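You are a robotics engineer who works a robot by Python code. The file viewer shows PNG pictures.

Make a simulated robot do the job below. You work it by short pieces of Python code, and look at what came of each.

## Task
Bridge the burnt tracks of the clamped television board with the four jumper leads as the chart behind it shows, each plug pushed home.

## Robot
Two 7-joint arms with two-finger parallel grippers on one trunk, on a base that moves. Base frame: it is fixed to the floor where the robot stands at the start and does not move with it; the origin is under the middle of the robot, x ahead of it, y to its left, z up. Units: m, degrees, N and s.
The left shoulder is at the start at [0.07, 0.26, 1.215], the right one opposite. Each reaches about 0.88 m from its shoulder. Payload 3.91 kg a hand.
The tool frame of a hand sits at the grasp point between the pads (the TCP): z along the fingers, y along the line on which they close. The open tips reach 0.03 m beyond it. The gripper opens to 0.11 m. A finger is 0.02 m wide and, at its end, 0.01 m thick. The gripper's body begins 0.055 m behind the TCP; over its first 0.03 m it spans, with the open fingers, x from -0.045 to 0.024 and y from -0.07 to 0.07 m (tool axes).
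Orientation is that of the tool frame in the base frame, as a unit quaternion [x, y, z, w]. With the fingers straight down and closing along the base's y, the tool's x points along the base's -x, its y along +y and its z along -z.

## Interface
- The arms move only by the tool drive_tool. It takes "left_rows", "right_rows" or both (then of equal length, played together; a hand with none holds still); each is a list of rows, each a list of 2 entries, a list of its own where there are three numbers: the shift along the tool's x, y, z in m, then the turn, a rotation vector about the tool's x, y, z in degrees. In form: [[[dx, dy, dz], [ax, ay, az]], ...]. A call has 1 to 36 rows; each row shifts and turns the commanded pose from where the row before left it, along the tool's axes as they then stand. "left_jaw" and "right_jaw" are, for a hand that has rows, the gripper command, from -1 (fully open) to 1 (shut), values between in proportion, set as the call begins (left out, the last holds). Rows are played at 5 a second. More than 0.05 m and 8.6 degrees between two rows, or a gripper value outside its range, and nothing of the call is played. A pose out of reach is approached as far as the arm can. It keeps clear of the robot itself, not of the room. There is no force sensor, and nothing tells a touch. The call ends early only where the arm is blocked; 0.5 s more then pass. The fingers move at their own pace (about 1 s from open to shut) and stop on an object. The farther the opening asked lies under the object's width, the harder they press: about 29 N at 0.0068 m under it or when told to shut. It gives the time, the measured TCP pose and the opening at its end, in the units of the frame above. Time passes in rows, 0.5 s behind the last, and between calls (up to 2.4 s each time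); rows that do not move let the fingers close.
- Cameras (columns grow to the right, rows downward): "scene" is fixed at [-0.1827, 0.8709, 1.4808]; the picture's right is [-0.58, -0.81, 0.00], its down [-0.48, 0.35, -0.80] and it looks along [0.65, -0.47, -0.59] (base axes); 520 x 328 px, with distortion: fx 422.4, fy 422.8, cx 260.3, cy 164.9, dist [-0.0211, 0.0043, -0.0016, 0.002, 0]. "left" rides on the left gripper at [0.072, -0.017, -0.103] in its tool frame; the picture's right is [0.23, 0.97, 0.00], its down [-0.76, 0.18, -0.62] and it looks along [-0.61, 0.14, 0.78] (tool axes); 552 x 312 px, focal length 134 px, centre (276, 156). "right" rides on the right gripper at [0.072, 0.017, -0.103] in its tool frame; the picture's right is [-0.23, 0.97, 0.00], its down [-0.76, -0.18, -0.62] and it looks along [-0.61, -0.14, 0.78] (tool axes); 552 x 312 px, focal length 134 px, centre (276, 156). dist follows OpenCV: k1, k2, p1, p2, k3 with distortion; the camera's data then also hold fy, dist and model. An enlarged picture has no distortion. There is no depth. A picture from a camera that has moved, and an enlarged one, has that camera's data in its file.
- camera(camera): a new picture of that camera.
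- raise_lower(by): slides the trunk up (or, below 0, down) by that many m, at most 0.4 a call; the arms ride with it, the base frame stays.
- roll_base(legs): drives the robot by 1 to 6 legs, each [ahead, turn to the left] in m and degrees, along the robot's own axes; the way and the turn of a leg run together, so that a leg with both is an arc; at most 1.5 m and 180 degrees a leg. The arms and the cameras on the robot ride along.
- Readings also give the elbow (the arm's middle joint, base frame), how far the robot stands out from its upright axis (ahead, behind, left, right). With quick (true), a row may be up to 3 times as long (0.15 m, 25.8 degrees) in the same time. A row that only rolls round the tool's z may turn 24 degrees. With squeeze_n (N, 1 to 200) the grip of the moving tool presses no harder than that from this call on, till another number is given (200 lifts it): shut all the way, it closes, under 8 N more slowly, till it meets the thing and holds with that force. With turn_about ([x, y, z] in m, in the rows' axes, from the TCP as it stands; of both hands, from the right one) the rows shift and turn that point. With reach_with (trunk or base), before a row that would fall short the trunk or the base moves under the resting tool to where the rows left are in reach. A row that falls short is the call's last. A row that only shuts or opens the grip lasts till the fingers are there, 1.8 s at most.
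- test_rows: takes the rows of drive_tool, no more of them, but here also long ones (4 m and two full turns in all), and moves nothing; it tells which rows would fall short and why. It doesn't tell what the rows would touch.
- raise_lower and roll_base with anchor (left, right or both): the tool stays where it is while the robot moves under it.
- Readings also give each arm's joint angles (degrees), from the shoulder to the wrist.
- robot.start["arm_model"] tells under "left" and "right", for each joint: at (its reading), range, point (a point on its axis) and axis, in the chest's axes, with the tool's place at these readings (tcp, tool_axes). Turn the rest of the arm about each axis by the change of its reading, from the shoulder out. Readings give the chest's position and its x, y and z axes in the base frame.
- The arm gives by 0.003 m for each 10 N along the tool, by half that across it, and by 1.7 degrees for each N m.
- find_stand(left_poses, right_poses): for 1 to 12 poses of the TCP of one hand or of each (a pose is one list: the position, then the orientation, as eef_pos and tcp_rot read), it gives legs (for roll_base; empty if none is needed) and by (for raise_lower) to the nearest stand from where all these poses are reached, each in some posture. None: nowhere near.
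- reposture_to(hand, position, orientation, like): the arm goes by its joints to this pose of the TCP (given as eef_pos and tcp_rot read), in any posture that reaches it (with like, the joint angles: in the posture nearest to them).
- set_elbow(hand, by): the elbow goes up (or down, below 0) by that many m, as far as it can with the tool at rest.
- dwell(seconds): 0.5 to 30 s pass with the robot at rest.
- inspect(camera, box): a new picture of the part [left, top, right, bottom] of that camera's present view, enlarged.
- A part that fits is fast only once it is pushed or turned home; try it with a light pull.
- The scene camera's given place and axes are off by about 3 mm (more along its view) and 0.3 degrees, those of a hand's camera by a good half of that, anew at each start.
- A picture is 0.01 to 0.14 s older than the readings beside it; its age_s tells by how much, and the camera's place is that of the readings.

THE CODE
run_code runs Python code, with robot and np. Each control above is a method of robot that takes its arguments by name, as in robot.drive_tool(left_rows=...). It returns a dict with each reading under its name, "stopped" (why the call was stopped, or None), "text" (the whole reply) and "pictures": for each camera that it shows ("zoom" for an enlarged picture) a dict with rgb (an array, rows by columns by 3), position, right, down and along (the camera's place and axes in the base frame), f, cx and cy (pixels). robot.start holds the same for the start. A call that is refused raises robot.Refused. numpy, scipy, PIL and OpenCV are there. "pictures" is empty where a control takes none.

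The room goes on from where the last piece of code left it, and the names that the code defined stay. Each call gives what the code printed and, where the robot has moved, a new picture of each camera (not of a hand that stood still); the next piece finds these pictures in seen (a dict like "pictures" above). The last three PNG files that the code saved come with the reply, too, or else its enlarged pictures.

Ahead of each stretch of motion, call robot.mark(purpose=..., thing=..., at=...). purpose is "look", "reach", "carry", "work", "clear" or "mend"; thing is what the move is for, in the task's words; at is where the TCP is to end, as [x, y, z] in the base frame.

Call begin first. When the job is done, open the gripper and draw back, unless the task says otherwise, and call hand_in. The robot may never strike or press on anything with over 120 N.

Request:
begin()

```text
The code runs in /workdir/runs/start0.
clock: 0.0
left_eef_pos: [0.3299, 0.4956, 1.1186]
left_tcp_rot: [0.001, 1.0, 0.0, 0.0]
left_gripper_width: 0.1098
left_joint angles: [0.0, 124.4, 3.6, 127.1, -70.0, 28.8, 133.4]
left_elbow: [0.1019, 0.5699, 1.433]
right_eef_pos: [0.3133, 0.0508, 1.1227]
right_tcp_rot: [-0.001, 1.0, 0.0, -0.001]
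right_gripper_width: 0.11
right_joint angles: [117.3, -8.0, -78.7, 115.9, -83.6, 27.2, -141.8]
right_elbow: [0.3949, -0.1783, 1.392]
trunk travel left (down, up): [-0.725, 0.215]
robot x, y, heading: [-0.0005, -0.0034, 0.1]
stands out: [0.479, 0.284, 0.655, 0.324]
chest position: [0.0008, -0.0, 1.2143]
chest axes: [[1.0, 0.0, -0.0001], [0.0, 1.0, -0.0003], [0.0001, 0.0003, 1.0]]
at 0 s; pictures: scene, right, left
```

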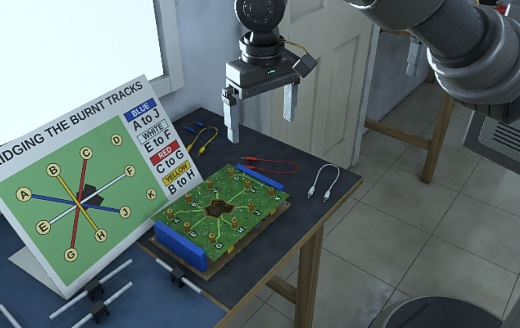

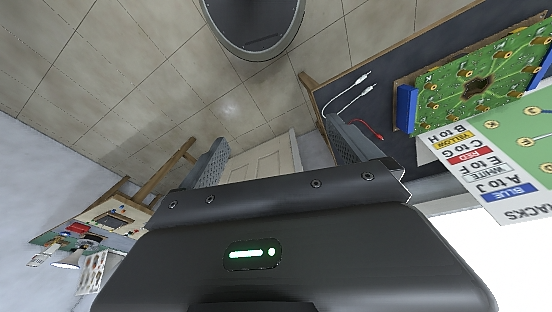

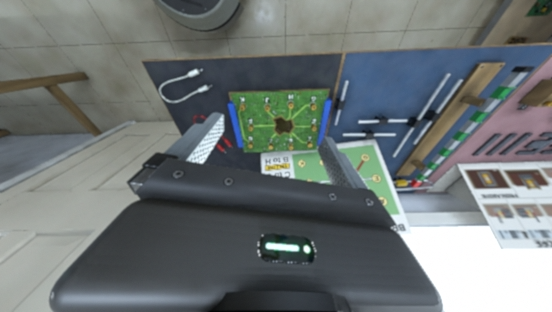

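```python
import numpy as np, cv2, json
from PIL import Image
print(robot.start.keys())
for k,v in robot.start.items():
    if k not in('pictures','text'): print(k, v)
for c,p in robot.start['pictures'].items():
    print(c,{k:v for k,v in p.items() if k!='rgb'})
r=robot.inspect(camera='scene',box=[140,155,300,285])
r=robot.inspect(camera='scene',box=[170,105,350,215])
r=robot.inspect(camera='scene',box=[0,70,210,300])
print(r['text'])
```

```text
dict_keys(['stopped', 'text', 'clock', 'left_eef_pos', 'left_tcp_rot', 'left_gripper_width', 'left_joint angles', 'left_elbow', 'right_eef_pos', 'right_tcp_rot', 'right_gripper_width', 'right_joint angles', 'right_elbow', 'trunk travel left (down, up)', 'robot x, y, heading', 'stands out', 'chest position', 'chest axes', 'pictures', 'arm_model'])
stopped None
clock 0.0
left_eef_pos [0.3299, 0.4956, 1.1186]
left_tcp_rot [0.001, 1.0, 0.0, 0.0]
left_gripper_width 0.1098
left_joint angles [0.0, 124.4, 3.6, 127.1, -70.0, 28.8, 133.4]
left_elbow [0.1019, 0.5699, 1.433]
right_eef_pos [0.3133, 0.0508, 1.1227]
right_tcp_rot [-0.001, 1.0, 0.0, -0.001]
right_gripper_width 0.11
right_joint angles [117.3, -8.0, -78.7, 115.9, -83.6, 27.2, -141.8]
right_elbow [0.3949, -0.1783, 1.392]
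trunk travel left (down, up) [-0.725, 0.215]
robot x, y, heading [-0.0005, -0.0034, 0.1]
stands out [0.479, 0.284, 0.655, 0.324]
chest position [0.0008, -0.0, 1.2143]
chest axes [[1.0, 0.0, -0.0001], [0.0, 1.0, -0.0003], [0.0001, 0.0003, 1.0]]
arm_model {'left': {'at': [-0.03, 124.43, 3.59, 127.06, -69.98, 28.81, 133.38], 'range': [[-66.0, 170.0], [-23.0, 147.0], [-147.0, 147.0], [2.0, 144.0], [-84.0, 84.0], [-115.0, 115.0], [-172.0, 172.0]], 'point': [[0.0699, 0.1875, 0.0001], [0.0699, 0.2598, 0.0001], [0.0699, 0.3534, 0.0644], [0.1009, 0.5708, 0.2158], [0.3043, 0.4686, 0.1611], [0.33, 0.4958, 0.0932], [0.33, 0.4958, 0.0382]], 'axis': [[0.0, -1.0, -0.0003], [1.0, 0.0, -0.0004], [-0.0002, -0.8247, -0.5656], [0.0624, 0.5645, -0.8231], [-0.6017, -0.6367, -0.4822], [-0.7268, 0.6868, 0.0001], [-0.0002, -0.0003, 1.0]], 'slides': [False, False, False, False, False, False, False], 'tcp': [0.33, 0.4959, -0.0968], 'tool_axes': [[-1.0, 0.0, -0.0002], [0.0, 1.0, 0.0003], [0.0002, 0.0003, -1.0]]}, 'right': {'at': [117.34, -8.03, -78.67, 115.9, -83.65, 27.24, -141.79], 'range': [[-66.0, 170.0], [-23.0, 147.0], [-147.0, 147.0], [2.0, 144.0], [-84.0, 84.0], [-115.0, 115.0], [-172.0, 172.0]], 'point': [[0.0699, -0.1881, 0.0], [0.0699, -0.2605, 0.0], [0.1697, -0.2446, 0.0516], [0.3961, -0.1775, 0.1756], [0.2843, 0.028, 0.167], [0.3122, 0.05, 0.0981], [0.3122, 0.05, 0.0431]], 'axis': [[0.0, -1.0, -0.0003], [0.4593, 0.0002, -0.8883], [0.8795, 0.1396, 0.4549], [-0.426, -0.1947, 0.8835], [0.6986, 0.5498, 0.458], [-0.6185, 0.7858, 0.0002], [0.0001, 0.0003, -1.0]], 'slides': [False, False, False, False, False, False, False], 'tcp': [0.3123, 0.0501, -0.0919], 'tool_axes': [[-1.0, 0.0001, -0.0001], [0.0001, 1.0, 0.0003], [0.0001, 0.0003, -1.0]]}}
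scene {'position': array([-0.1827,  0.8709,  1.4808]), 'right': array([-0.5827, -0.8127,  0.    ]), 'down': array([-0.4832,  0.3464, -0.8041]), 'along': array([ 0.6535, -0.4685, -0.5945]), 'f': 422.4, 'cx': 260.3, 'cy': 164.9, 'fy': 422.8, 'dist': array([-0.0211,  0.0043, -0.0016,  0.002 ,  0.    ]), 'model': 'radial', 'age_s': 0.039}
right {'position': array([0.2389, 0.0668, 1.2273]), 'right': array([ 2.282e-01,  9.736e-01, -8.000e-04]), 'down': array([ 0.7623, -0.1782,  0.6222]), 'along': array([ 0.6057, -0.1426, -0.7828]), 'f': 133.9, 'cx': 276.0, 'cy': 156.0, 'age_s': 0.04}
left {'position': array([0.2585, 0.4796, 1.2212]), 'right': array([-0.2277,  0.9737, -0.0014]), 'down': array([0.761 , 0.1789, 0.6236]), 'along': array([ 0.6074,  0.141 , -0.7817]), 'f': 133.9, 'cx': 276.0, 'cy': 156.0, 'age_s': 0.044}
1.41 times; it has an f, cx and cy of its own
at 0 s; pictures: 002_zoom.png, 003_zoom.png, 004_zoom.png
```

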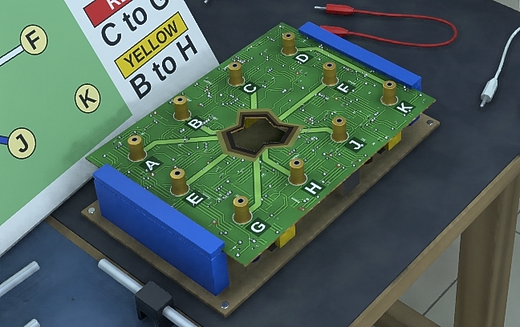

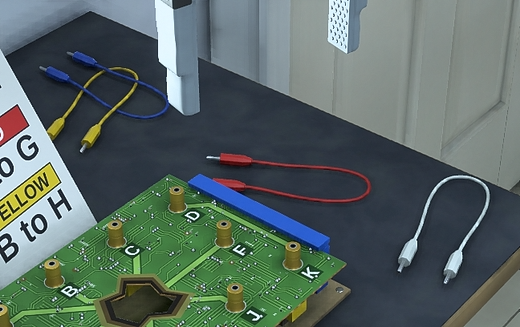

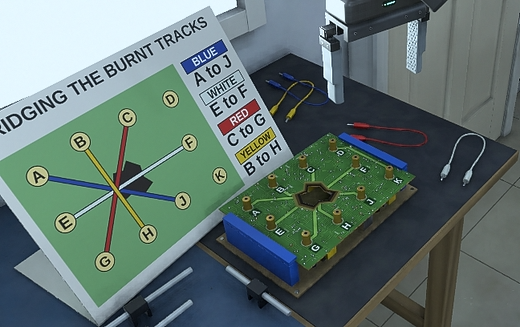

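```python
Z={}
for n,b in dict(by=[175,112,235,164], red=[232,145,305,191], white=[295,155,355,210]).items():
    r=robot.inspect(camera='scene',box=b); Z[n]=r['pictures']['zoom']; print(r['text'])
    print({k:v for k,v in Z[n].items() if k!='rgb'}, Z[n]['rgb'].shape)
```

```text
6.30 times; it has an f, cx and cy of its own
{'position': array([-0.1827,  0.8709,  1.4808]), 'right': array([-0.5827, -0.8127,  0.    ]), 'down': array([-0.4832,  0.3464, -0.8041]), 'along': array([ 0.6535, -0.4685, -0.5945]), 'f': 2660.6, 'cx': 609.0, 'cy': 333.0, 'age_s': 0.039} (327, 520, 3)
7.13 times; it has an f, cx and cy of its own
{'position': array([-0.1827,  0.8709,  1.4808]), 'right': array([-0.5827, -0.8127,  0.    ]), 'down': array([-0.4832,  0.3464, -0.8041]), 'along': array([ 0.6535, -0.4685, -0.5945]), 'f': 3010.2, 'cx': 201.5, 'cy': 141.4, 'age_s': 0.039} (327, 520, 3)
5.95 times; it has an f, cx and cy of its own
{'position': array([-0.1827,  0.8709,  1.4808]), 'right': array([-0.5827, -0.8127,  0.    ]), 'down': array([-0.4832,  0.3464, -0.8041]), 'along': array([ 0.6535, -0.4685, -0.5945]), 'f': 2513.9, 'cx': -125.0, 'cy': 59.0, 'age_s': 0.039} (327, 520, 3)
at 0 s; pictures: 005_zoom.png, 006_zoom.png, 007_zoom.png
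```

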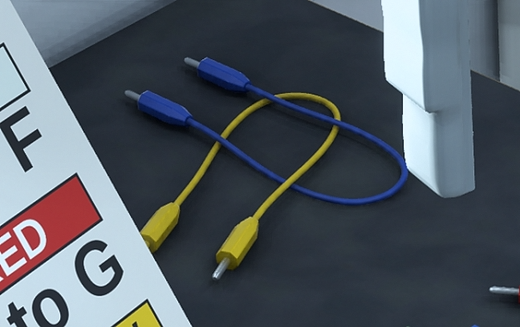

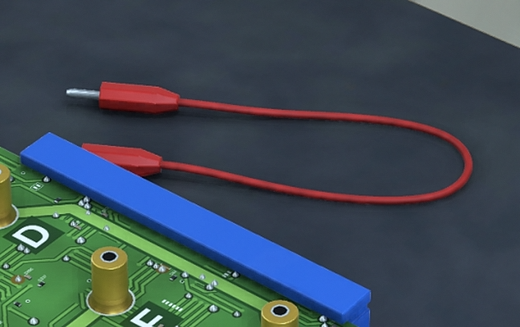

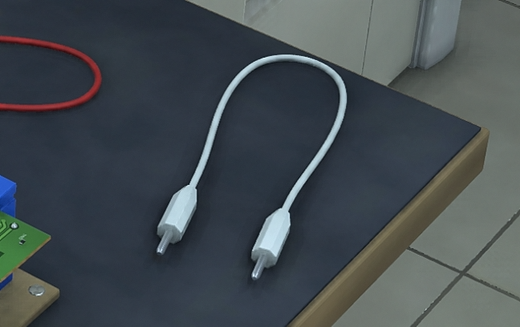

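```python
r=robot.inspect(camera='scene',box=[0,120,175,275]); Z['chart']=r['pictures']['zoom']
r=robot.inspect(camera='left',box=[140,50,350,170]); Z['l0']=r['pictures']['zoom']; print(r['text'])
r=robot.inspect(camera='right',box=[310,20,552,160]); Z['r0']=r['pictures']['zoom']; print(r['text'])
```

```text
2.60 times; it has an f, cx and cy of its own
2.23 times; it has an f, cx and cy of its own
at 0 s; pictures: 008_zoom.png, 009_zoom.png, 010_zoom.png
```

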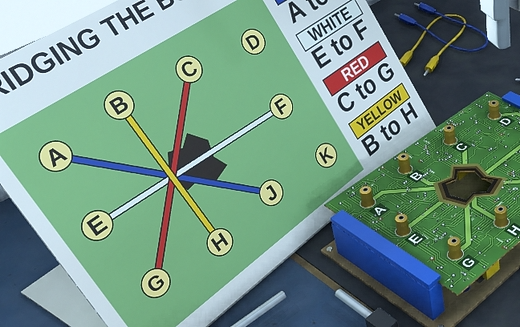

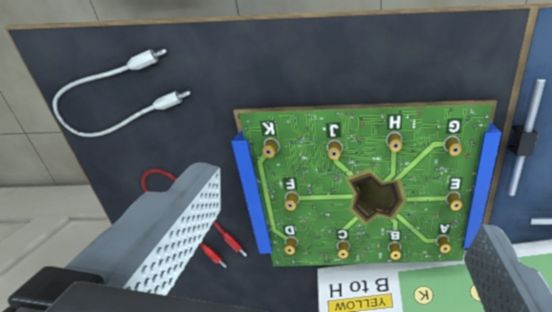

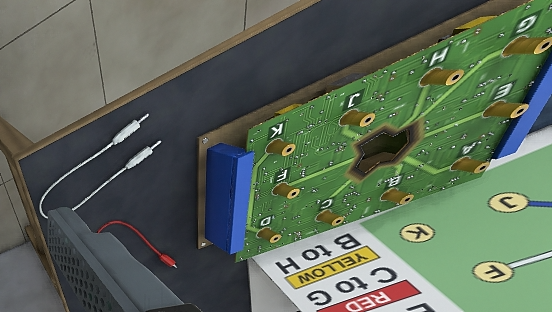

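```python
from scipy.spatial.transform import Rotation as Rot
def ray(p,u,v):
    if 'dist' in p and p.get('dist') is not None and np.any(p['dist']):
        K=np.array([[p['f'],0,p['cx']],[0,p.get('fy',p['f']),p['cy']],[0,0,1]])
        x,y=cv2.undistortPoints(np.array([[[u,v]]],float),K,np.array(p['dist']))[0,0]
    else:
        x=(u-p['cx'])/p['f']; y=(v-p['cy'])/p.get('fy',p['f'])
    d=np.array(p['right'])*x+np.array(p['down'])*y+np.array(p['along'])
    return np.array(p['position'],float), d/np.linalg.norm(d)
def proj(p,X):
    d=np.array(X,float)-p['position']
    x=d@p['right']/(d@p['along']); y=d@p['down']/(d@p['along'])
    if 'dist' in p and p.get('dist') is not None and np.any(p['dist']):
        k1,k2,p1,p2,k3=p['dist']; r2=x*x+y*y; s=1+k1*r2+k2*r2*r2+k3*r2**3
        x,y=x*s+2*p1*x*y+p2*(r2+2*x*x), y*s+p1*(r2+2*y*y)+2*p2*x*y
    return np.array([p['cx']+p['f']*x, p['cy']+p.get('fy',p['f'])*y])
def tri(obs):
    A=np.zeros((3,3));b=np.zeros(3);rs=[]
    for p,u,v in obs:
        o,d=ray(p,u,v); M=np.eye(3)-np.outer(d,d); A+=M;b+=M@o; rs.append((o,M))
    X=np.linalg.solve(A,b)
    return X,[round(float(np.linalg.norm(M@(X-o)))*1000,1) for o,M in rs]
def onz(p,u,v,z):
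    o,d=ray(p,u,v); return o+d*(z-o[2])/d[2]
def zoom(cam,box):
    return robot.inspect(camera=cam,box=[int(round(b)) for b in box])['pictures']['zoom']
def save(p,name,s=2,pts=None,grid=0):
    im=p['rgb'] if isinstance(p,dict) else p
    im=cv2.resize(np.ascontiguousarray(im),None,fx=s,fy=s,interpolation=cv2.INTER_CUBIC)
    if pts is not None:
        for q in pts:
            cv2.drawMarker(im,(int(round((q[0]+.5)*s-.5)),int(round((q[1]+.5)*s-.5))),(255,0,255),cv2.MARKER_CROSS,9,1)
    Image.fromarray(im).save(name)
np.set_printoptions(precision=4,suppress=True,linewidth=160)
Z['sb']=zoom('scene',[160,158,285,255])
Z['lb']=zoom('left',[228,85,336,158])
Z['rb']=zoom('right',[410,25,552,135])
for n in('sb','lb','rb'): save(Z[n],n+'.png',2)
```

```text
at 0 s; pictures: sb.png, lb.png, rb.png
```

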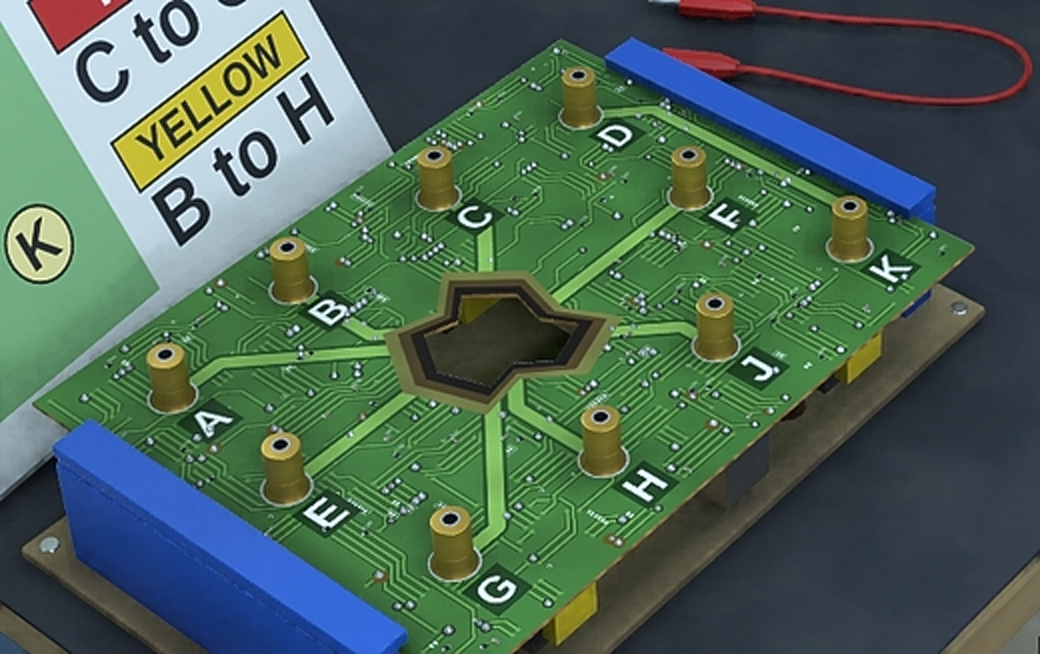

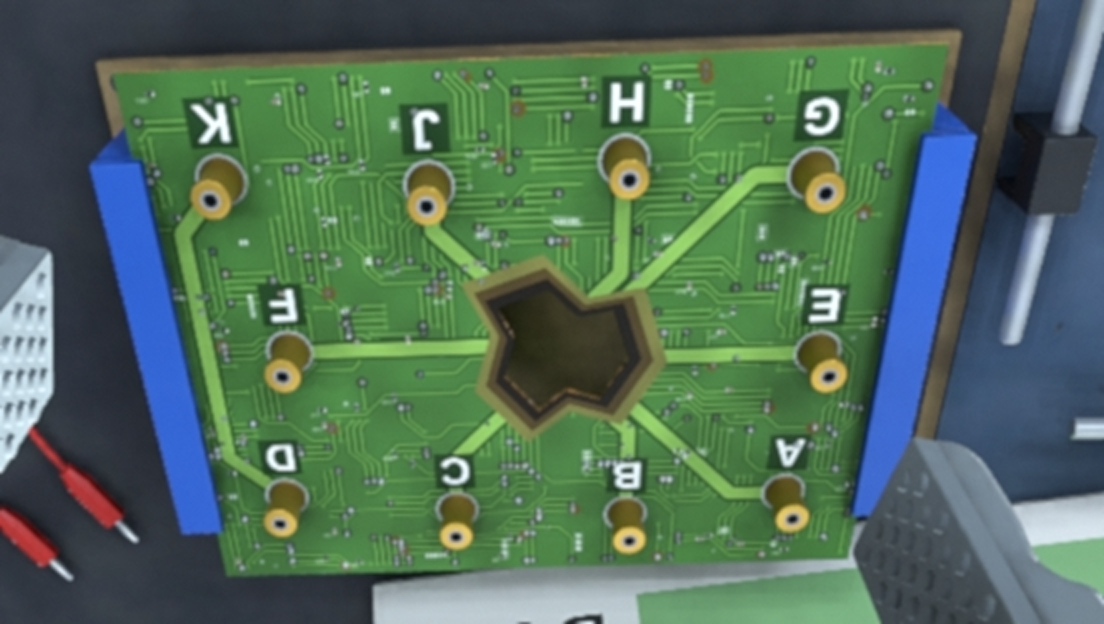

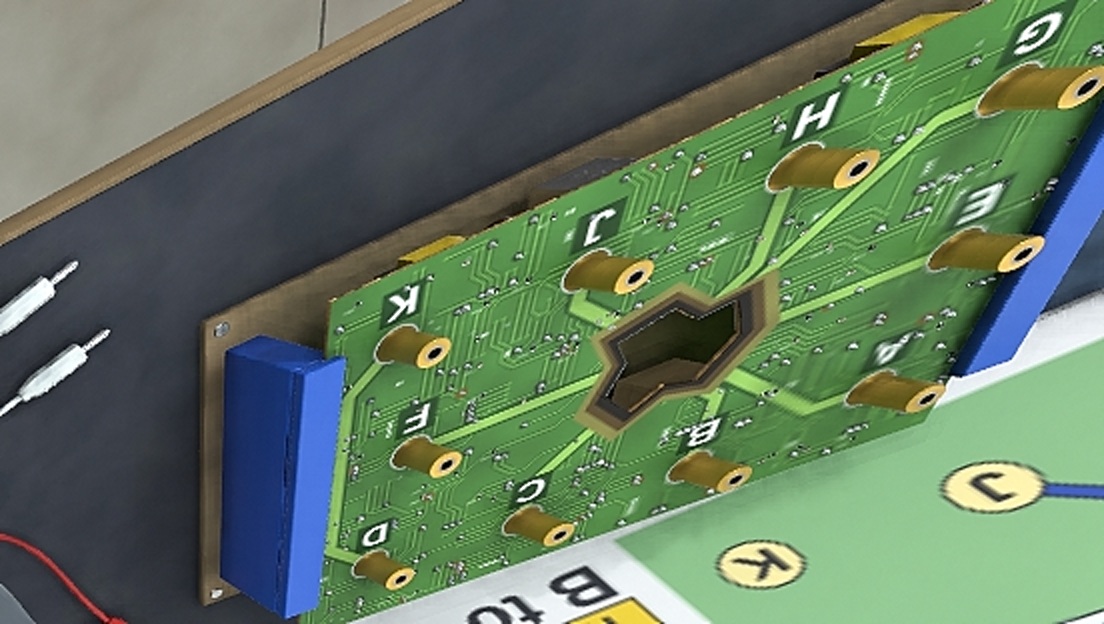

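```python
px={'sb':dict(A=(165,355),B=(287,247),C=(433,156),D=(578,76),E=(281,444),F=(688,156),G=(450,518),H=(600,415),J=(714,303),K=(849,206)),
'lb':dict(A=(792,518),B=(629,540),C=(456,536),D=(281,524),E=(828,376),F=(282,376),G=(826,193),H=(629,180),J=(426,206),K=(211,200)),
'rb':dict(A=(927,397),B=(733,478),C=(558,534),D=(399,578),E=(1019,253),F=(444,462),G=(1084,88),H=(857,168),J=(634,274),K=(433,352))}
def dark_centroid(p,u,v,r=4):
    g=p['rgb'].astype(float).mean(2)
    for it in range(3):
        i0,j0=int(v)-r,int(u)-r
        w=g[max(i0,0):i0+2*r+1,max(j0,0):j0+2*r+1]
        ii,jj=np.mgrid[max(i0,0):max(i0,0)+w.shape[0],max(j0,0):max(j0,0)+w.shape[1]]
        m=((ii+.5-v)**2+(jj+.5-u)**2)<=r*r
        th=(w[m].min()+np.percentile(w[m],80))/2
        ww=np.clip(th-w,0,None)*m
        u,v=(ww*(jj+.5)).sum()/ww.sum(),(ww*(ii+.5)).sum()/ww.sum()
    return u,v
S0={};OBS={}
for k in 'ABCDEFGHJK':
    obs=[]
    for n in px:
        u,v=dark_centroid(Z[n],px[n][k][0]/2,px[n][k][1]/2)
        obs.append((Z[n],u,v))
    OBS[k]=obs
    X,e=tri(obs); S0[k]=X
    print(k,X,e,'| s+l',tri(obs[:2])[0],'l+r',tri(obs[1:])[0])
```

```text
A [0.4662 0.6403 0.8707] [1.4, 2.0, 1.1] | s+l [0.4687 0.6402 0.8679] l+r [0.4639 0.6368 0.8737]
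B [0.4898 0.5847 0.8705] [1.7, 2.0, 1.0] | s+l [0.4927 0.5842 0.8676] l+r [0.4874 0.5818 0.8731]
C [0.5031 0.521  0.8705] [2.1, 2.1, 0.9] | s+l [0.5062 0.5202 0.8676] l+r [0.5008 0.5187 0.8726]
D [0.5125 0.4562 0.8705] [2.4, 2.0, 1.0] | s+l [0.5155 0.455  0.8678] l+r [0.5103 0.4544 0.8721]
E [0.4088 0.6299 0.8709] [1.5, 1.8, 1.1] | s+l [0.4108 0.6297 0.8687] l+r [0.4071 0.6268 0.8736]
F [0.4516 0.4501 0.871 ] [2.5, 1.9, 1.3] | s+l [0.4536 0.4494 0.8693] l+r [0.4498 0.4485 0.8722]
G [0.3515 0.6039 0.8712] [1.6, 1.6, 1.2] | s+l [0.3531 0.6037 0.8695] l+r [0.3504 0.6015 0.8732]
H [0.3613 0.5446 0.8714] [1.9, 1.6, 1.4] | s+l [0.363  0.5442 0.8698] l+r [0.3601 0.5427 0.873 ]
J [0.3834 0.4865 0.8714] [2.3, 1.6, 1.5] | s+l [0.3849 0.4861 0.8702] l+r [0.382  0.485  0.8725]
K [0.3969 0.4219 0.8713] [2.6, 1.5, 1.7] | s+l [0.3979 0.4218 0.8713] l+r [0.3955 0.4206 0.8719]
at 0 s; pictures: none, as the robot has not moved
```

```python
Z['lw']=zoom('left',[155,60,235,110])
Z['lr']=zoom('left',[185,112,255,160])
Z['rw']=zoom('right',[320,62,410,148])
for n in('lw','lr','rw'): save(Z[n],n+'.png',2)
```

```text
at 0 s; pictures: lw.png, lr.png, rw.png
```

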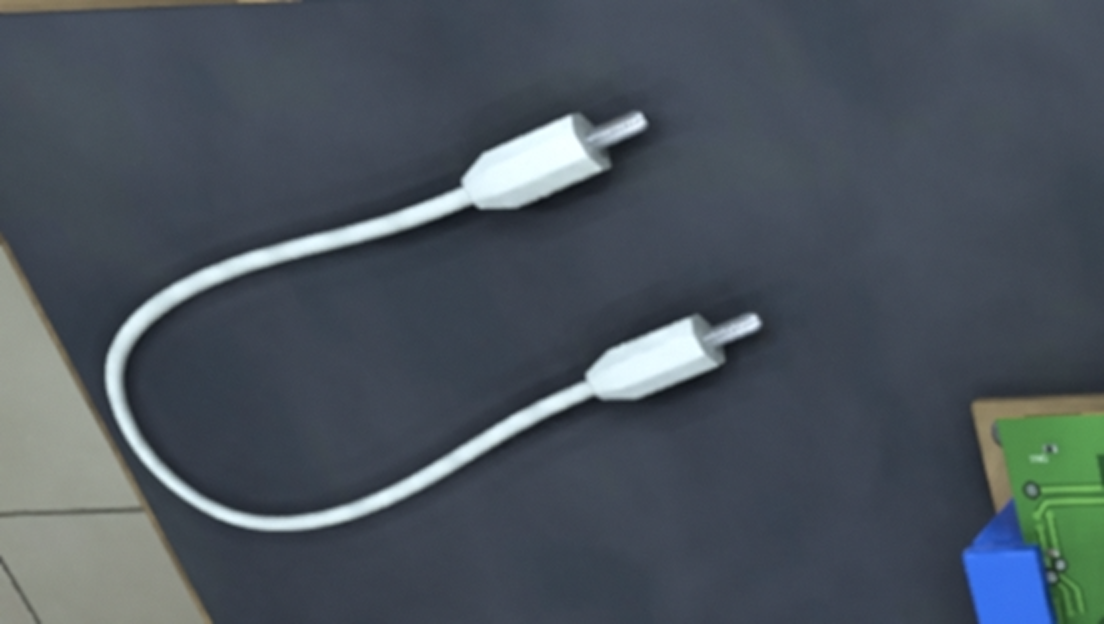

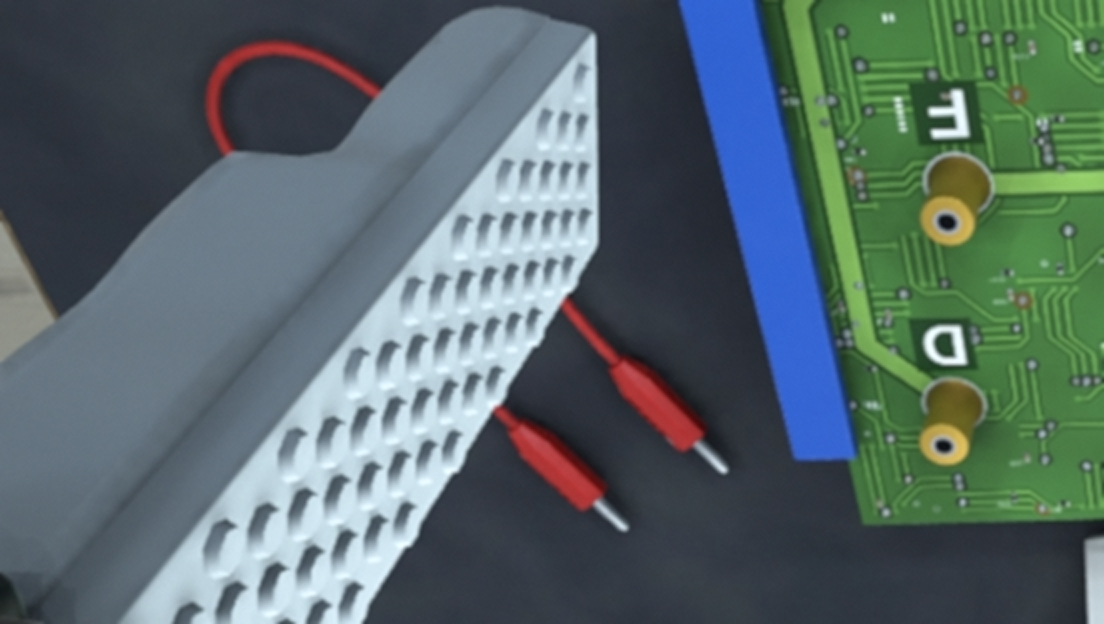

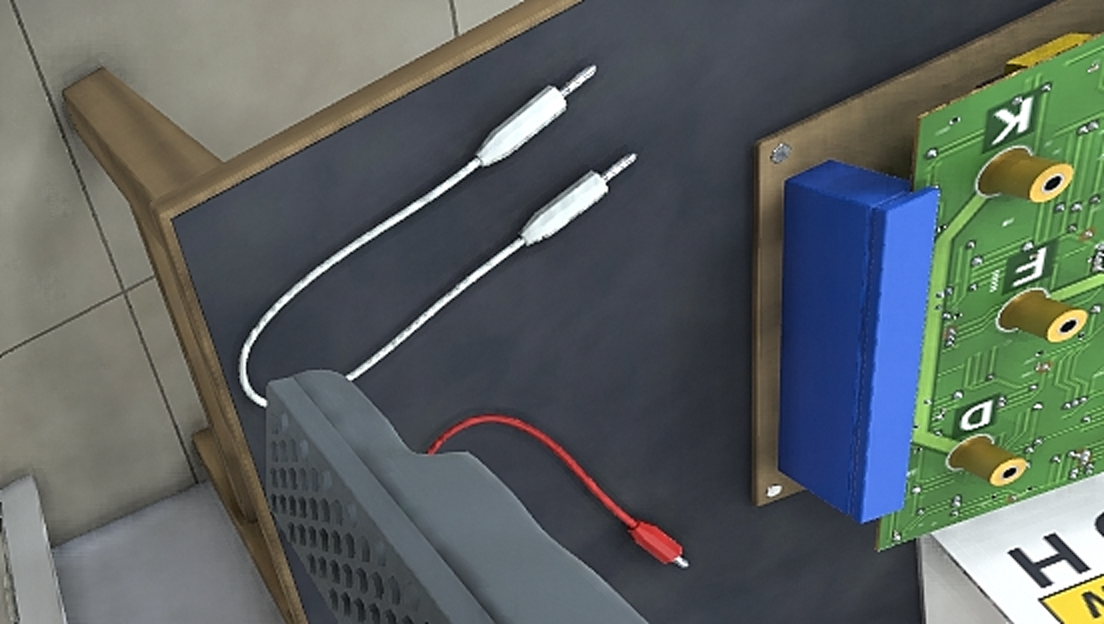

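```python
for n in('by','red','white'): save(Z[n],n+'.png',2)
```

```text
at 0 s; pictures: by.png, red.png, white.png
```

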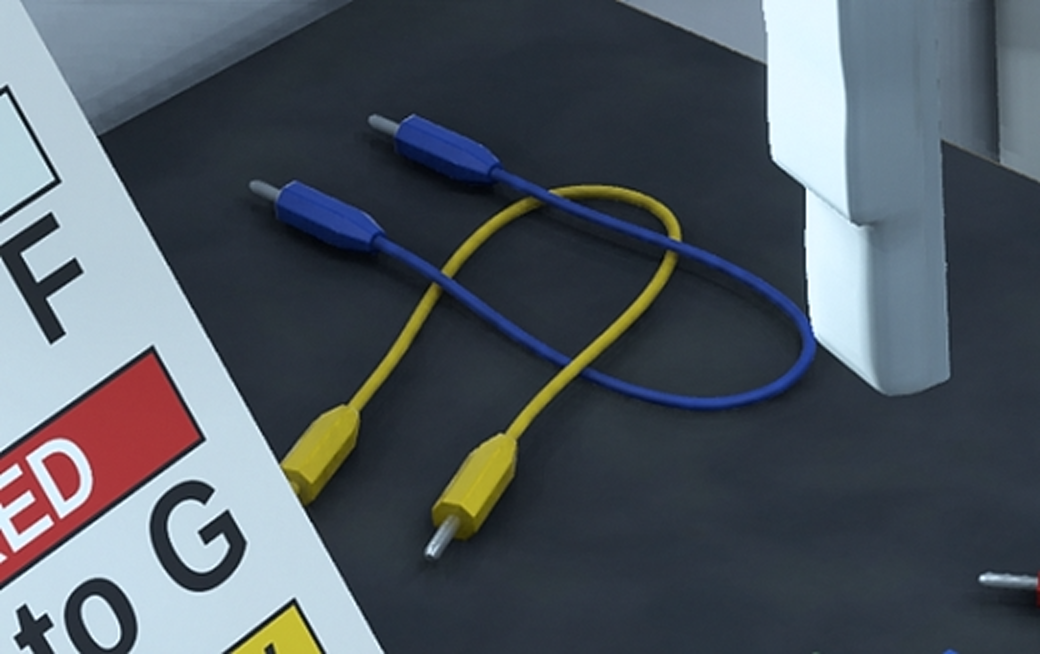

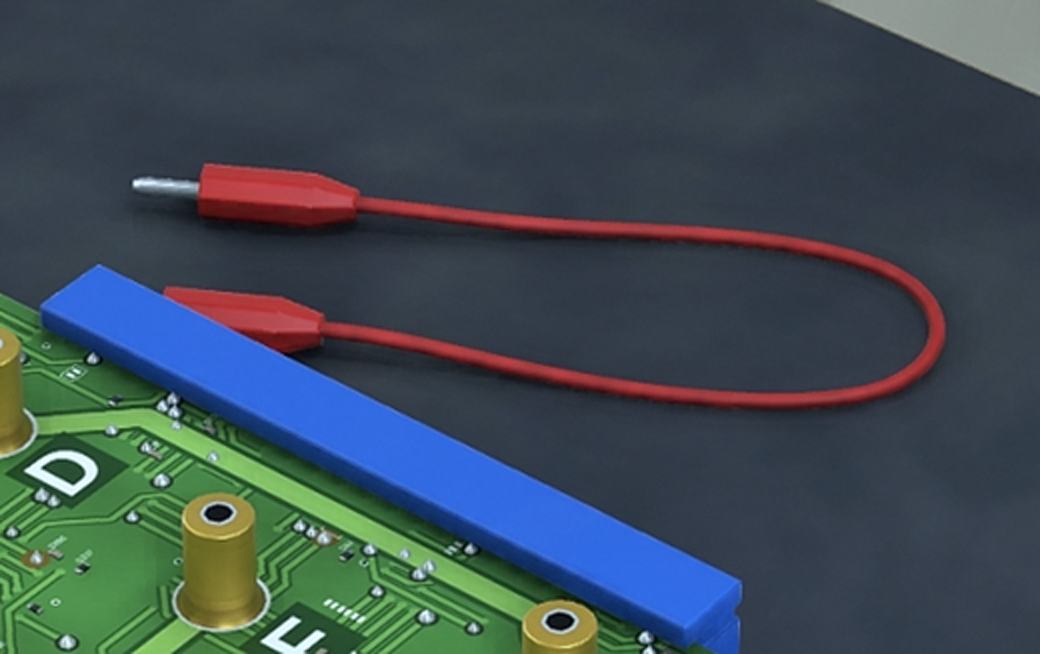

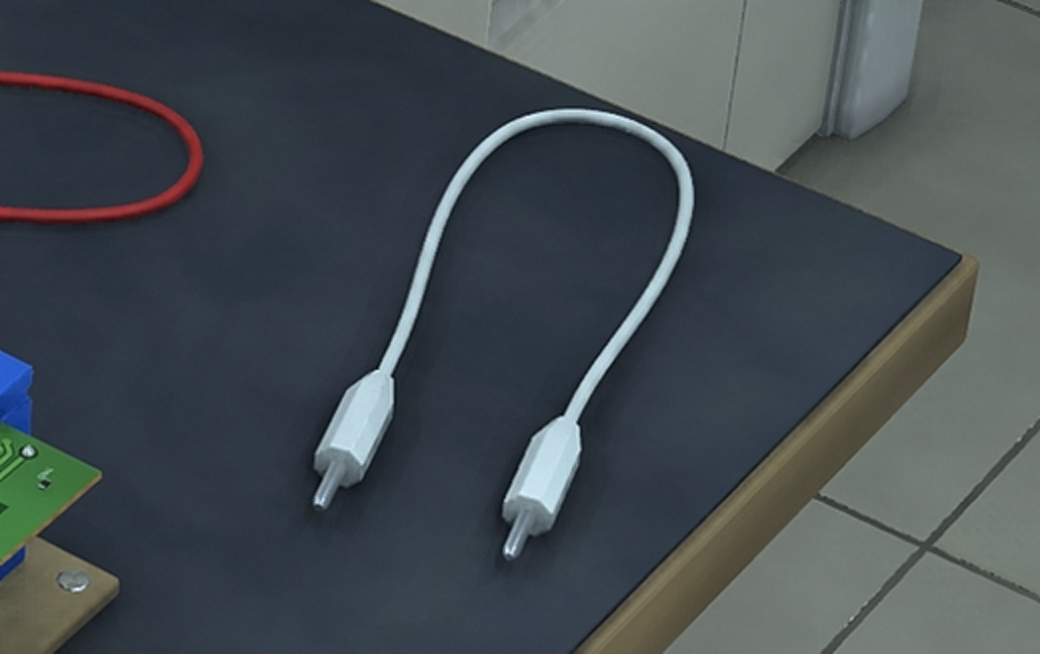

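```python
def o(n,u,v): return (Z[n],u/2,v/2)
w1t=tri([o('white',510,556),o('lw',647,120),o('rw',595,68)]); print('w near tip',w1t)
w1b=tri([o('white',572,420),o('lw',466,197),o('rw',481,161)]); print('w near back',w1b)
w1f=tri([o('white',528,515),o('lw',592,142),o('rw',560,96)]); print('w near face',w1f)
w2t=tri([o('white',319,507),o('lw',761,320),o('rw',635,157)]); print('w far tip',w2t)
w2b=tri([o('white',385,372),o('lw',590,387),o('rw',526,239)]); print('w far back',w2b)
w2f=tri([o('white',337,468),o('lw',708,340),o('rw',603,179)]); print('w far face',w2f)
for t,f,b in((w1t,w1f,w1b),(w2t,w2f,w2b)): print('len',np.linalg.norm(t[0]-f[0]),np.linalg.norm(f[0]-b[0]))
print('r1 tip',tri([o('red',133,184),o('lr',627,529)]))
print('r1 back',tri([o('red',358,204),o('lr',513,424)]))
print('r2 back',tri([o('red',324,329),o('lr',617,365),o('rw',637,526)]))
print('r2 tip',tri([o('lr',727,472),o('rw',688,565)]))
for z in (0.807,):
    for n,pts in dict(b1=[(250,186),(283,200),(380,243)],b2=[(370,119),(404,135),(498,173)],y1=[(297,487),(355,408)],y2=[(429,557),(454,520),(512,436)]).items():
        print(n,[onz(*o('by',*q),z) for q in pts])
print('table corner',tri([o('white',962,256),o('rw',172,217)]))
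```

```text
w near tip (array([0.343 , 0.303 , 0.8089]), [3.1, 0.6, 2.6])
w near back (array([0.3655, 0.2653, 0.811 ]), [3.0, 0.6, 2.9])
w near face (array([0.3496, 0.2919, 0.8095]), [3.3, 0.7, 2.8])
w far tip (array([0.3773, 0.3239, 0.8085]), [3.0, 1.1, 2.0])
w far back (array([0.3992, 0.2865, 0.8111]), [3.4, 0.9, 2.8])
w far face (array([0.3834, 0.3131, 0.8093]), [3.5, 1.3, 2.8])
len 0.012987234000376628 0.031010188285735023
len 0.012442938273212465 0.030938849485653334
r1 tip (array([0.6142, 0.361 , 0.8042]), [2.6, 2.6])
r1 back (array([0.5818, 0.3301, 0.8057]), [3.0, 3.0])
r2 back (array([0.5508, 0.3602, 0.8084]), [2.5, 2.0, 1.0])
r2 tip (array([0.5791, 0.3896, 0.809 ]), [0.2, 0.2])
b1 [array([0.854 , 0.4166, 0.807 ]), array([0.8435, 0.4132, 0.807 ]), array([0.8125, 0.4035, 0.807 ])]
b2 [array([0.8652, 0.3778, 0.807 ]), array([0.8535, 0.3747, 0.807 ]), array([0.8243, 0.3647, 0.807 ])]
y1 [array([0.7323, 0.4678, 0.807 ]), array([0.753 , 0.4421, 0.807 ])]
y2 [array([0.6913, 0.457 , 0.807 ]), array([0.7006, 0.4456, 0.807 ]), array([0.7222, 0.4187, 0.807 ])]
table corner (array([0.3621, 0.1507, 0.8029]), [4.2, 4.2])
at 0 s; pictures: none, as the robot has not moved
```

```python
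P0=robot.start['pictures']
save(P0['scene'],'s0.png',3); save(P0['left'],'l0.png',3); save(P0['right'],'r0.png',3)
```

```text
at 0 s; pictures: s0.png, l0.png, r0.png
```

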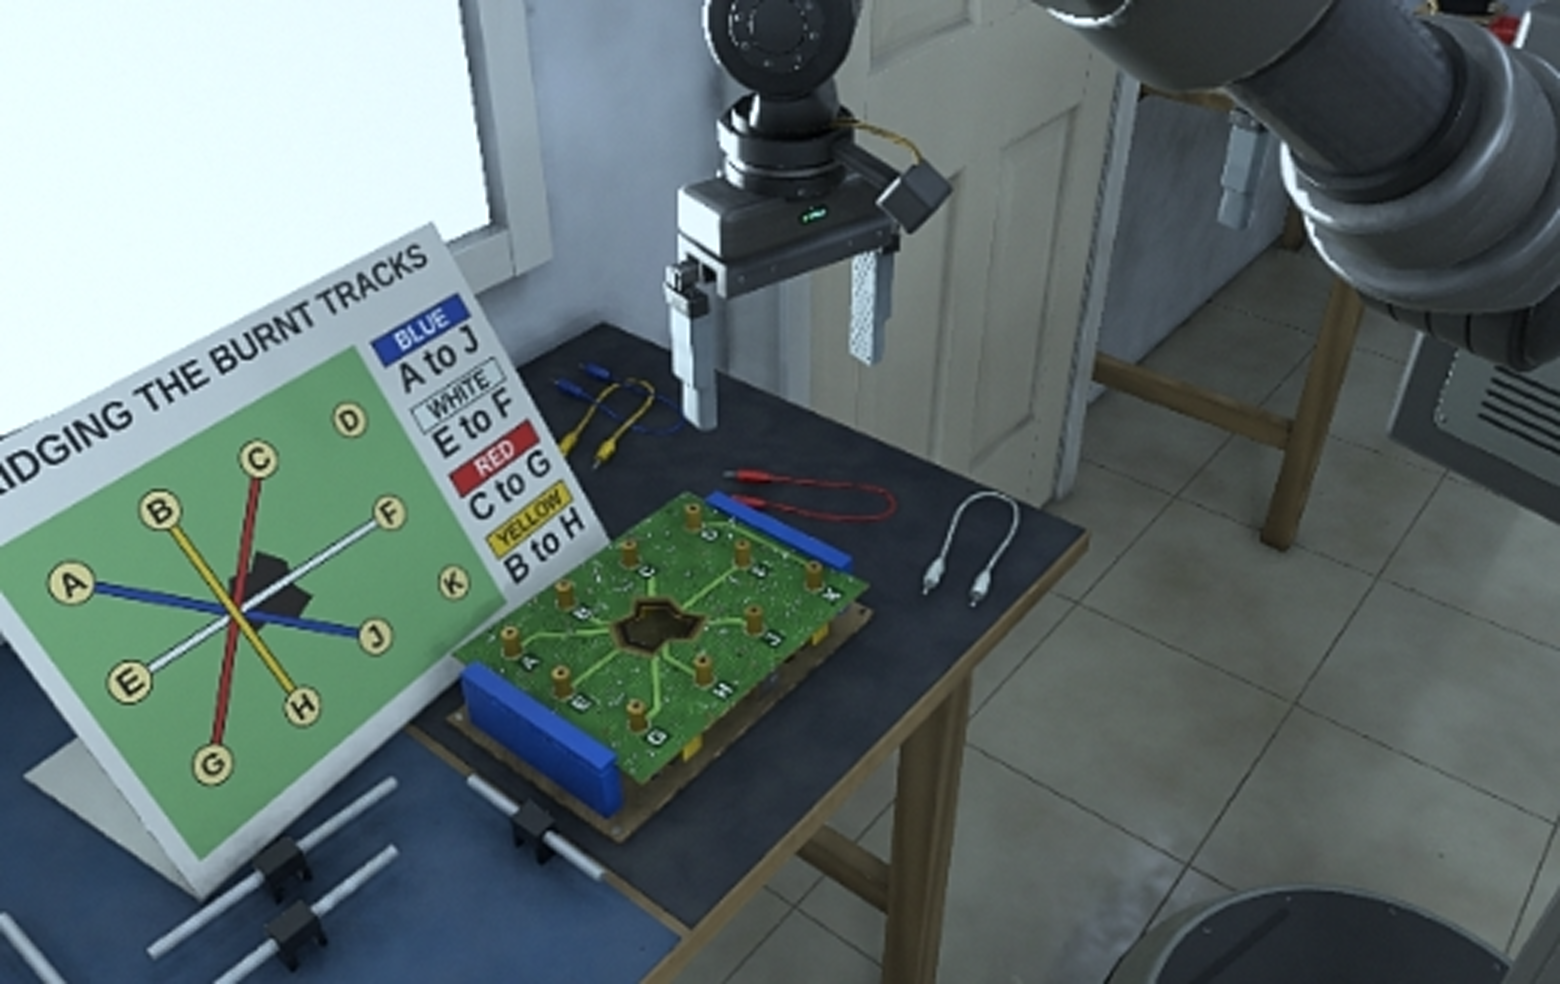

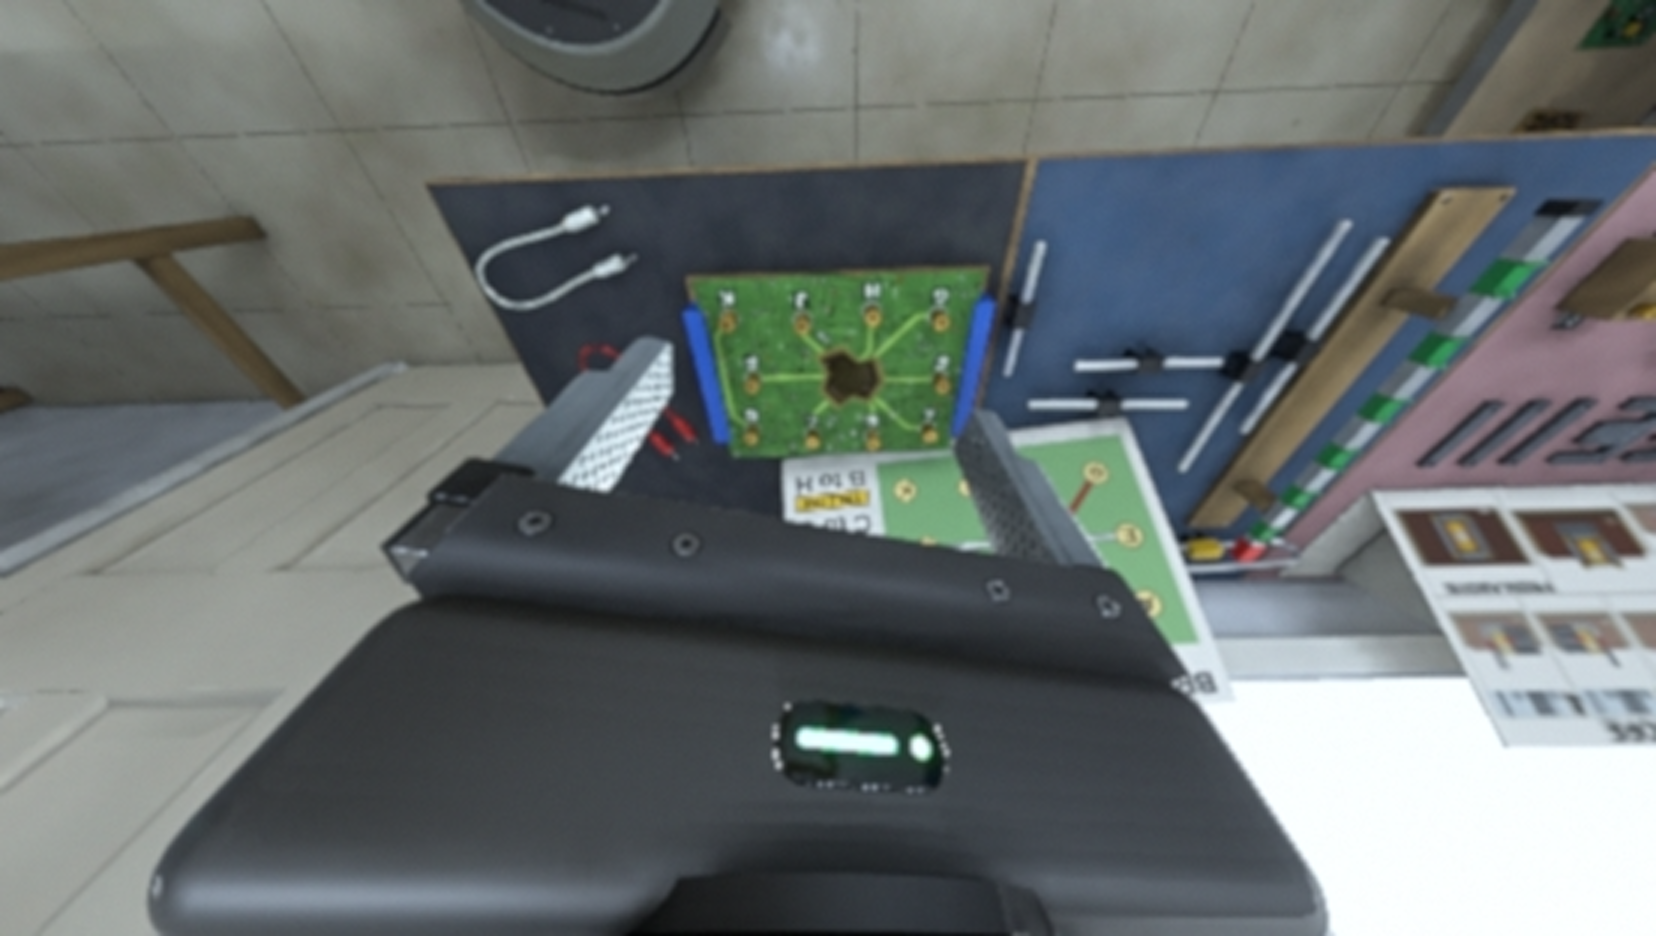

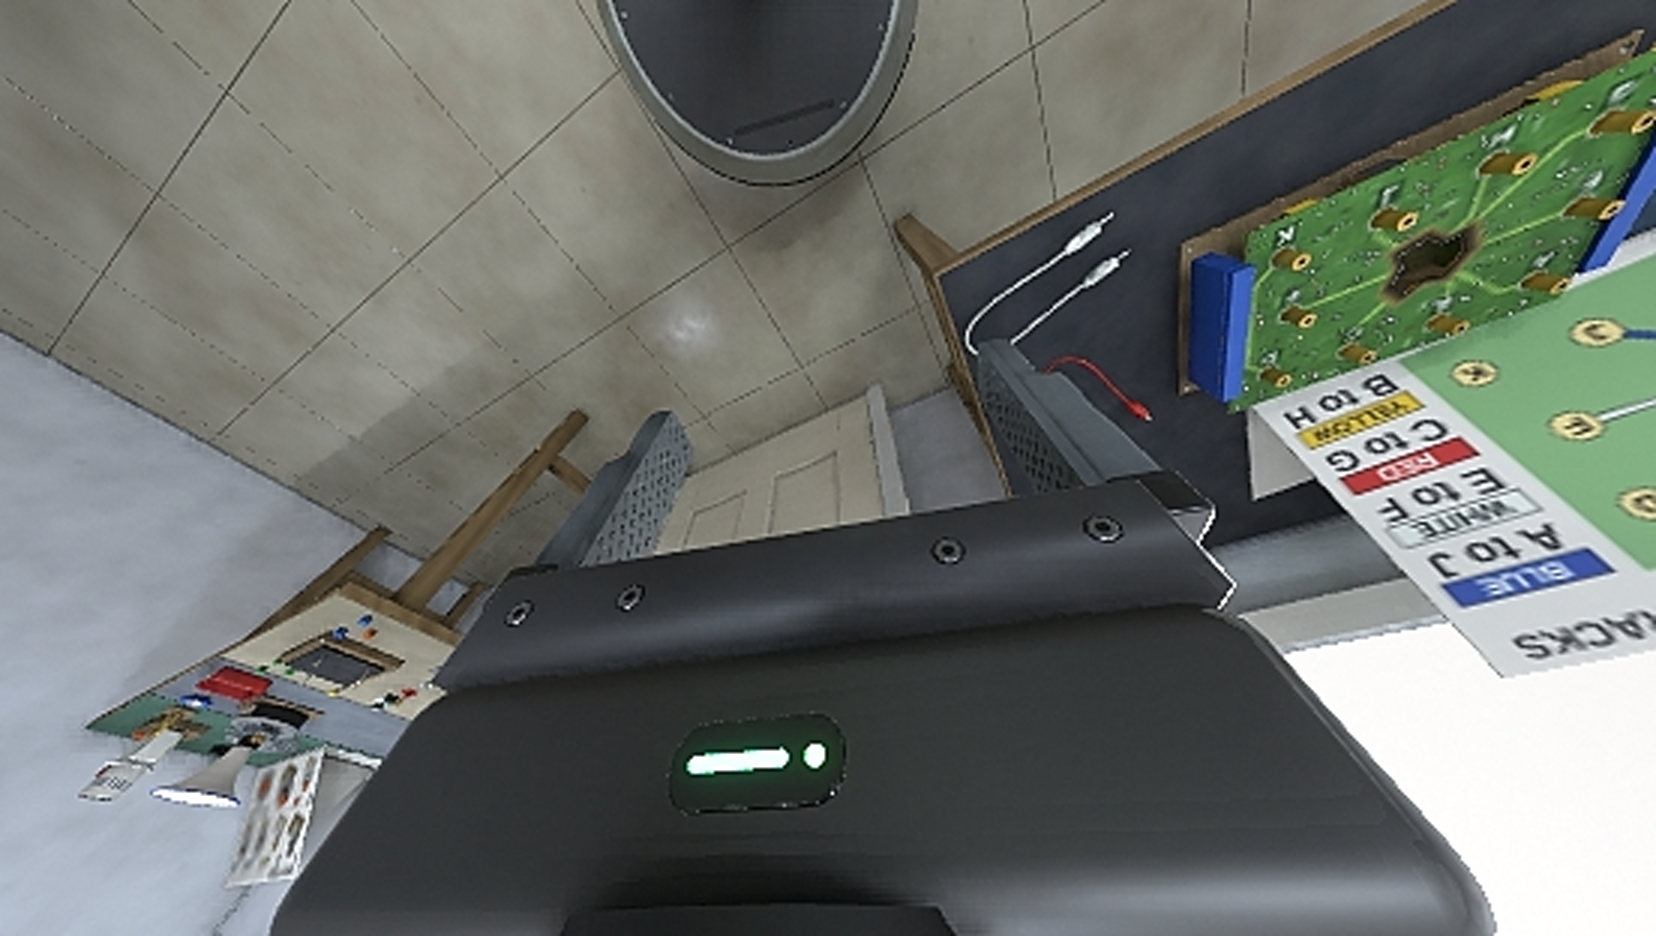

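```python
s,l,r_=P0['scene'],P0['left'],P0['right']
def q(p,u,v): return (p,u/3,v/3)
print('chart top right',tri([q(s,432,222),q(r_,1503,677)]))
print('chart bot right',tri([q(l,781,459),q(r_,1250,408)]), onz(*q(l,781,459),.80))
print('chart bot left',tri([q(s,201,900),q(l,1128,417)]))
print('chart J',tri([q(s,375,637),q(r_,1597,332)]),'K',tri([q(s,453,582),q(r_,1473,372),q(l,905,490)]),'G',tri([q(s,212,764),q(l,1095,472)]))
print('chart foot right back',onz(*q(r_,1253,500),.802),'left back',onz(*q(s,24,774),.802))
print('table far right',onz(*q(s,604,323),.802),'near right',onz(*q(s,1085,530),.802),'front left',onz(*q(s,690,930),.802))
print('door bottom',onz(*q(s,1058,503),0),onz(*q(r_,875,385),0))
print('table leg',onz(*q(r_,905,222),0))
print('other table leg',onz(*q(s,1275,548),0),onz(*q(r_,580,412),0))
print('base front',onz(*q(r_,775,185),0.03),onz(*q(l,620,95),0.03))
print('board corners',[tri([o('sb',*a),o('lb',*b)]) for a,b in [((975,246),(112,72)),((560,38),(227,575))]])
print('board corner A',onz(*o('sb',33,404),0.852), 'G',onz(*o('lb',948,44),0.852))
print('clamp right',tri([o('sb',935,186),o('lb',93,165)]),tri([o('sb',632,38),o('lb',183,533)]))
def plen(n,pts,z=0.804):
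    P=np.array([onz(*o(n,*p),z) for p in pts]); return np.linalg.norm(np.diff(P,axis=0),axis=1).sum()
print('white',plen('white',[(385,372),(412,305),(435,230),(465,172),(510,130),(570,115),(630,127),(672,155),(687,195),(675,250),(640,312),(600,368),(572,420)]))
print('red',plen('red',[(358,204),(500,220),(650,231),(780,241),(870,262),(925,297),(937,330),(915,370),(860,395),(760,400),(600,383),(430,347),(324,329)]))
print('blue',plen('by',[(380,243),(440,280),(510,330),(580,372),(660,399),(730,402),(790,378),(808,345),(790,305),(730,268),(660,240),(570,208),(498,173)]))
print('yellow',plen('by',[(355,408),(400,348),(445,275),(490,228),(545,197),(600,190),(650,203),(674,232),(665,275),(625,322),(570,373),(512,436)]))
for a,b in('AJ','EF','CG','BH'): print(a,b,np.linalg.norm(S0[a]-S0[b]))
```

```text
chart top right (array([0.7234, 0.5568, 1.0658]), [0.5, 0.5])
chart bot right (array([0.5783, 0.4913, 0.8149]), [3.7, 3.7]) [0.5852 0.4918 0.8   ]
chart bot left (array([0.4223, 0.8861, 0.8068]), [0.0, 0.0])
chart J (array([0.5264, 0.7195, 0.8629]), [0.1, 0.1]) K (array([0.5534, 0.6461, 0.8579]), [2.4, 1.6, 2.3]) G (array([0.476 , 0.8494, 0.8588]), [1.0, 1.0])
chart foot right back [0.7649 0.5727 0.802 ] left back [0.6048 0.959  0.802 ]
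table far right [0.9362 0.3092 0.802 ] near right [0.3676 0.1515 0.802 ] front left [0.2293 0.6448 0.802 ]
door bottom [ 1.1082 -0.7186  0.    ] [0.8784 0.0778 0.    ]
table leg [0.4314 0.2283 0.    ]
other table leg [ 0.7729 -0.9455  0.    ] [ 0.7453 -0.9484  0.    ]
base front [ 0.2767 -0.0759  0.03  ] [0.2749 0.016  0.03  ]
board corners [(array([0.3722, 0.3878, 0.8551]), [2.0, 2.0]), (array([0.5598, 0.4355, 0.849 ]), [2.5, 2.5])]
board corner A [0.4906 0.6788 0.852 ] G [0.3074 0.6265 0.852 ]
clamp right (array([0.3987, 0.3844, 0.8618]), [2.0, 2.0]) (array([0.5378, 0.4178, 0.855 ]), [2.2, 2.2])
white 0.23739488540970785
red 0.25352240705280804
blue 0.2617006711943556
yellow 0.23594918310419075
A J 0.1747182908803346
E F 0.18480112598840018
C G 0.17280526429265863
B H 0.13459604620022694
at 0 s; pictures: none, as the robot has not moved
```

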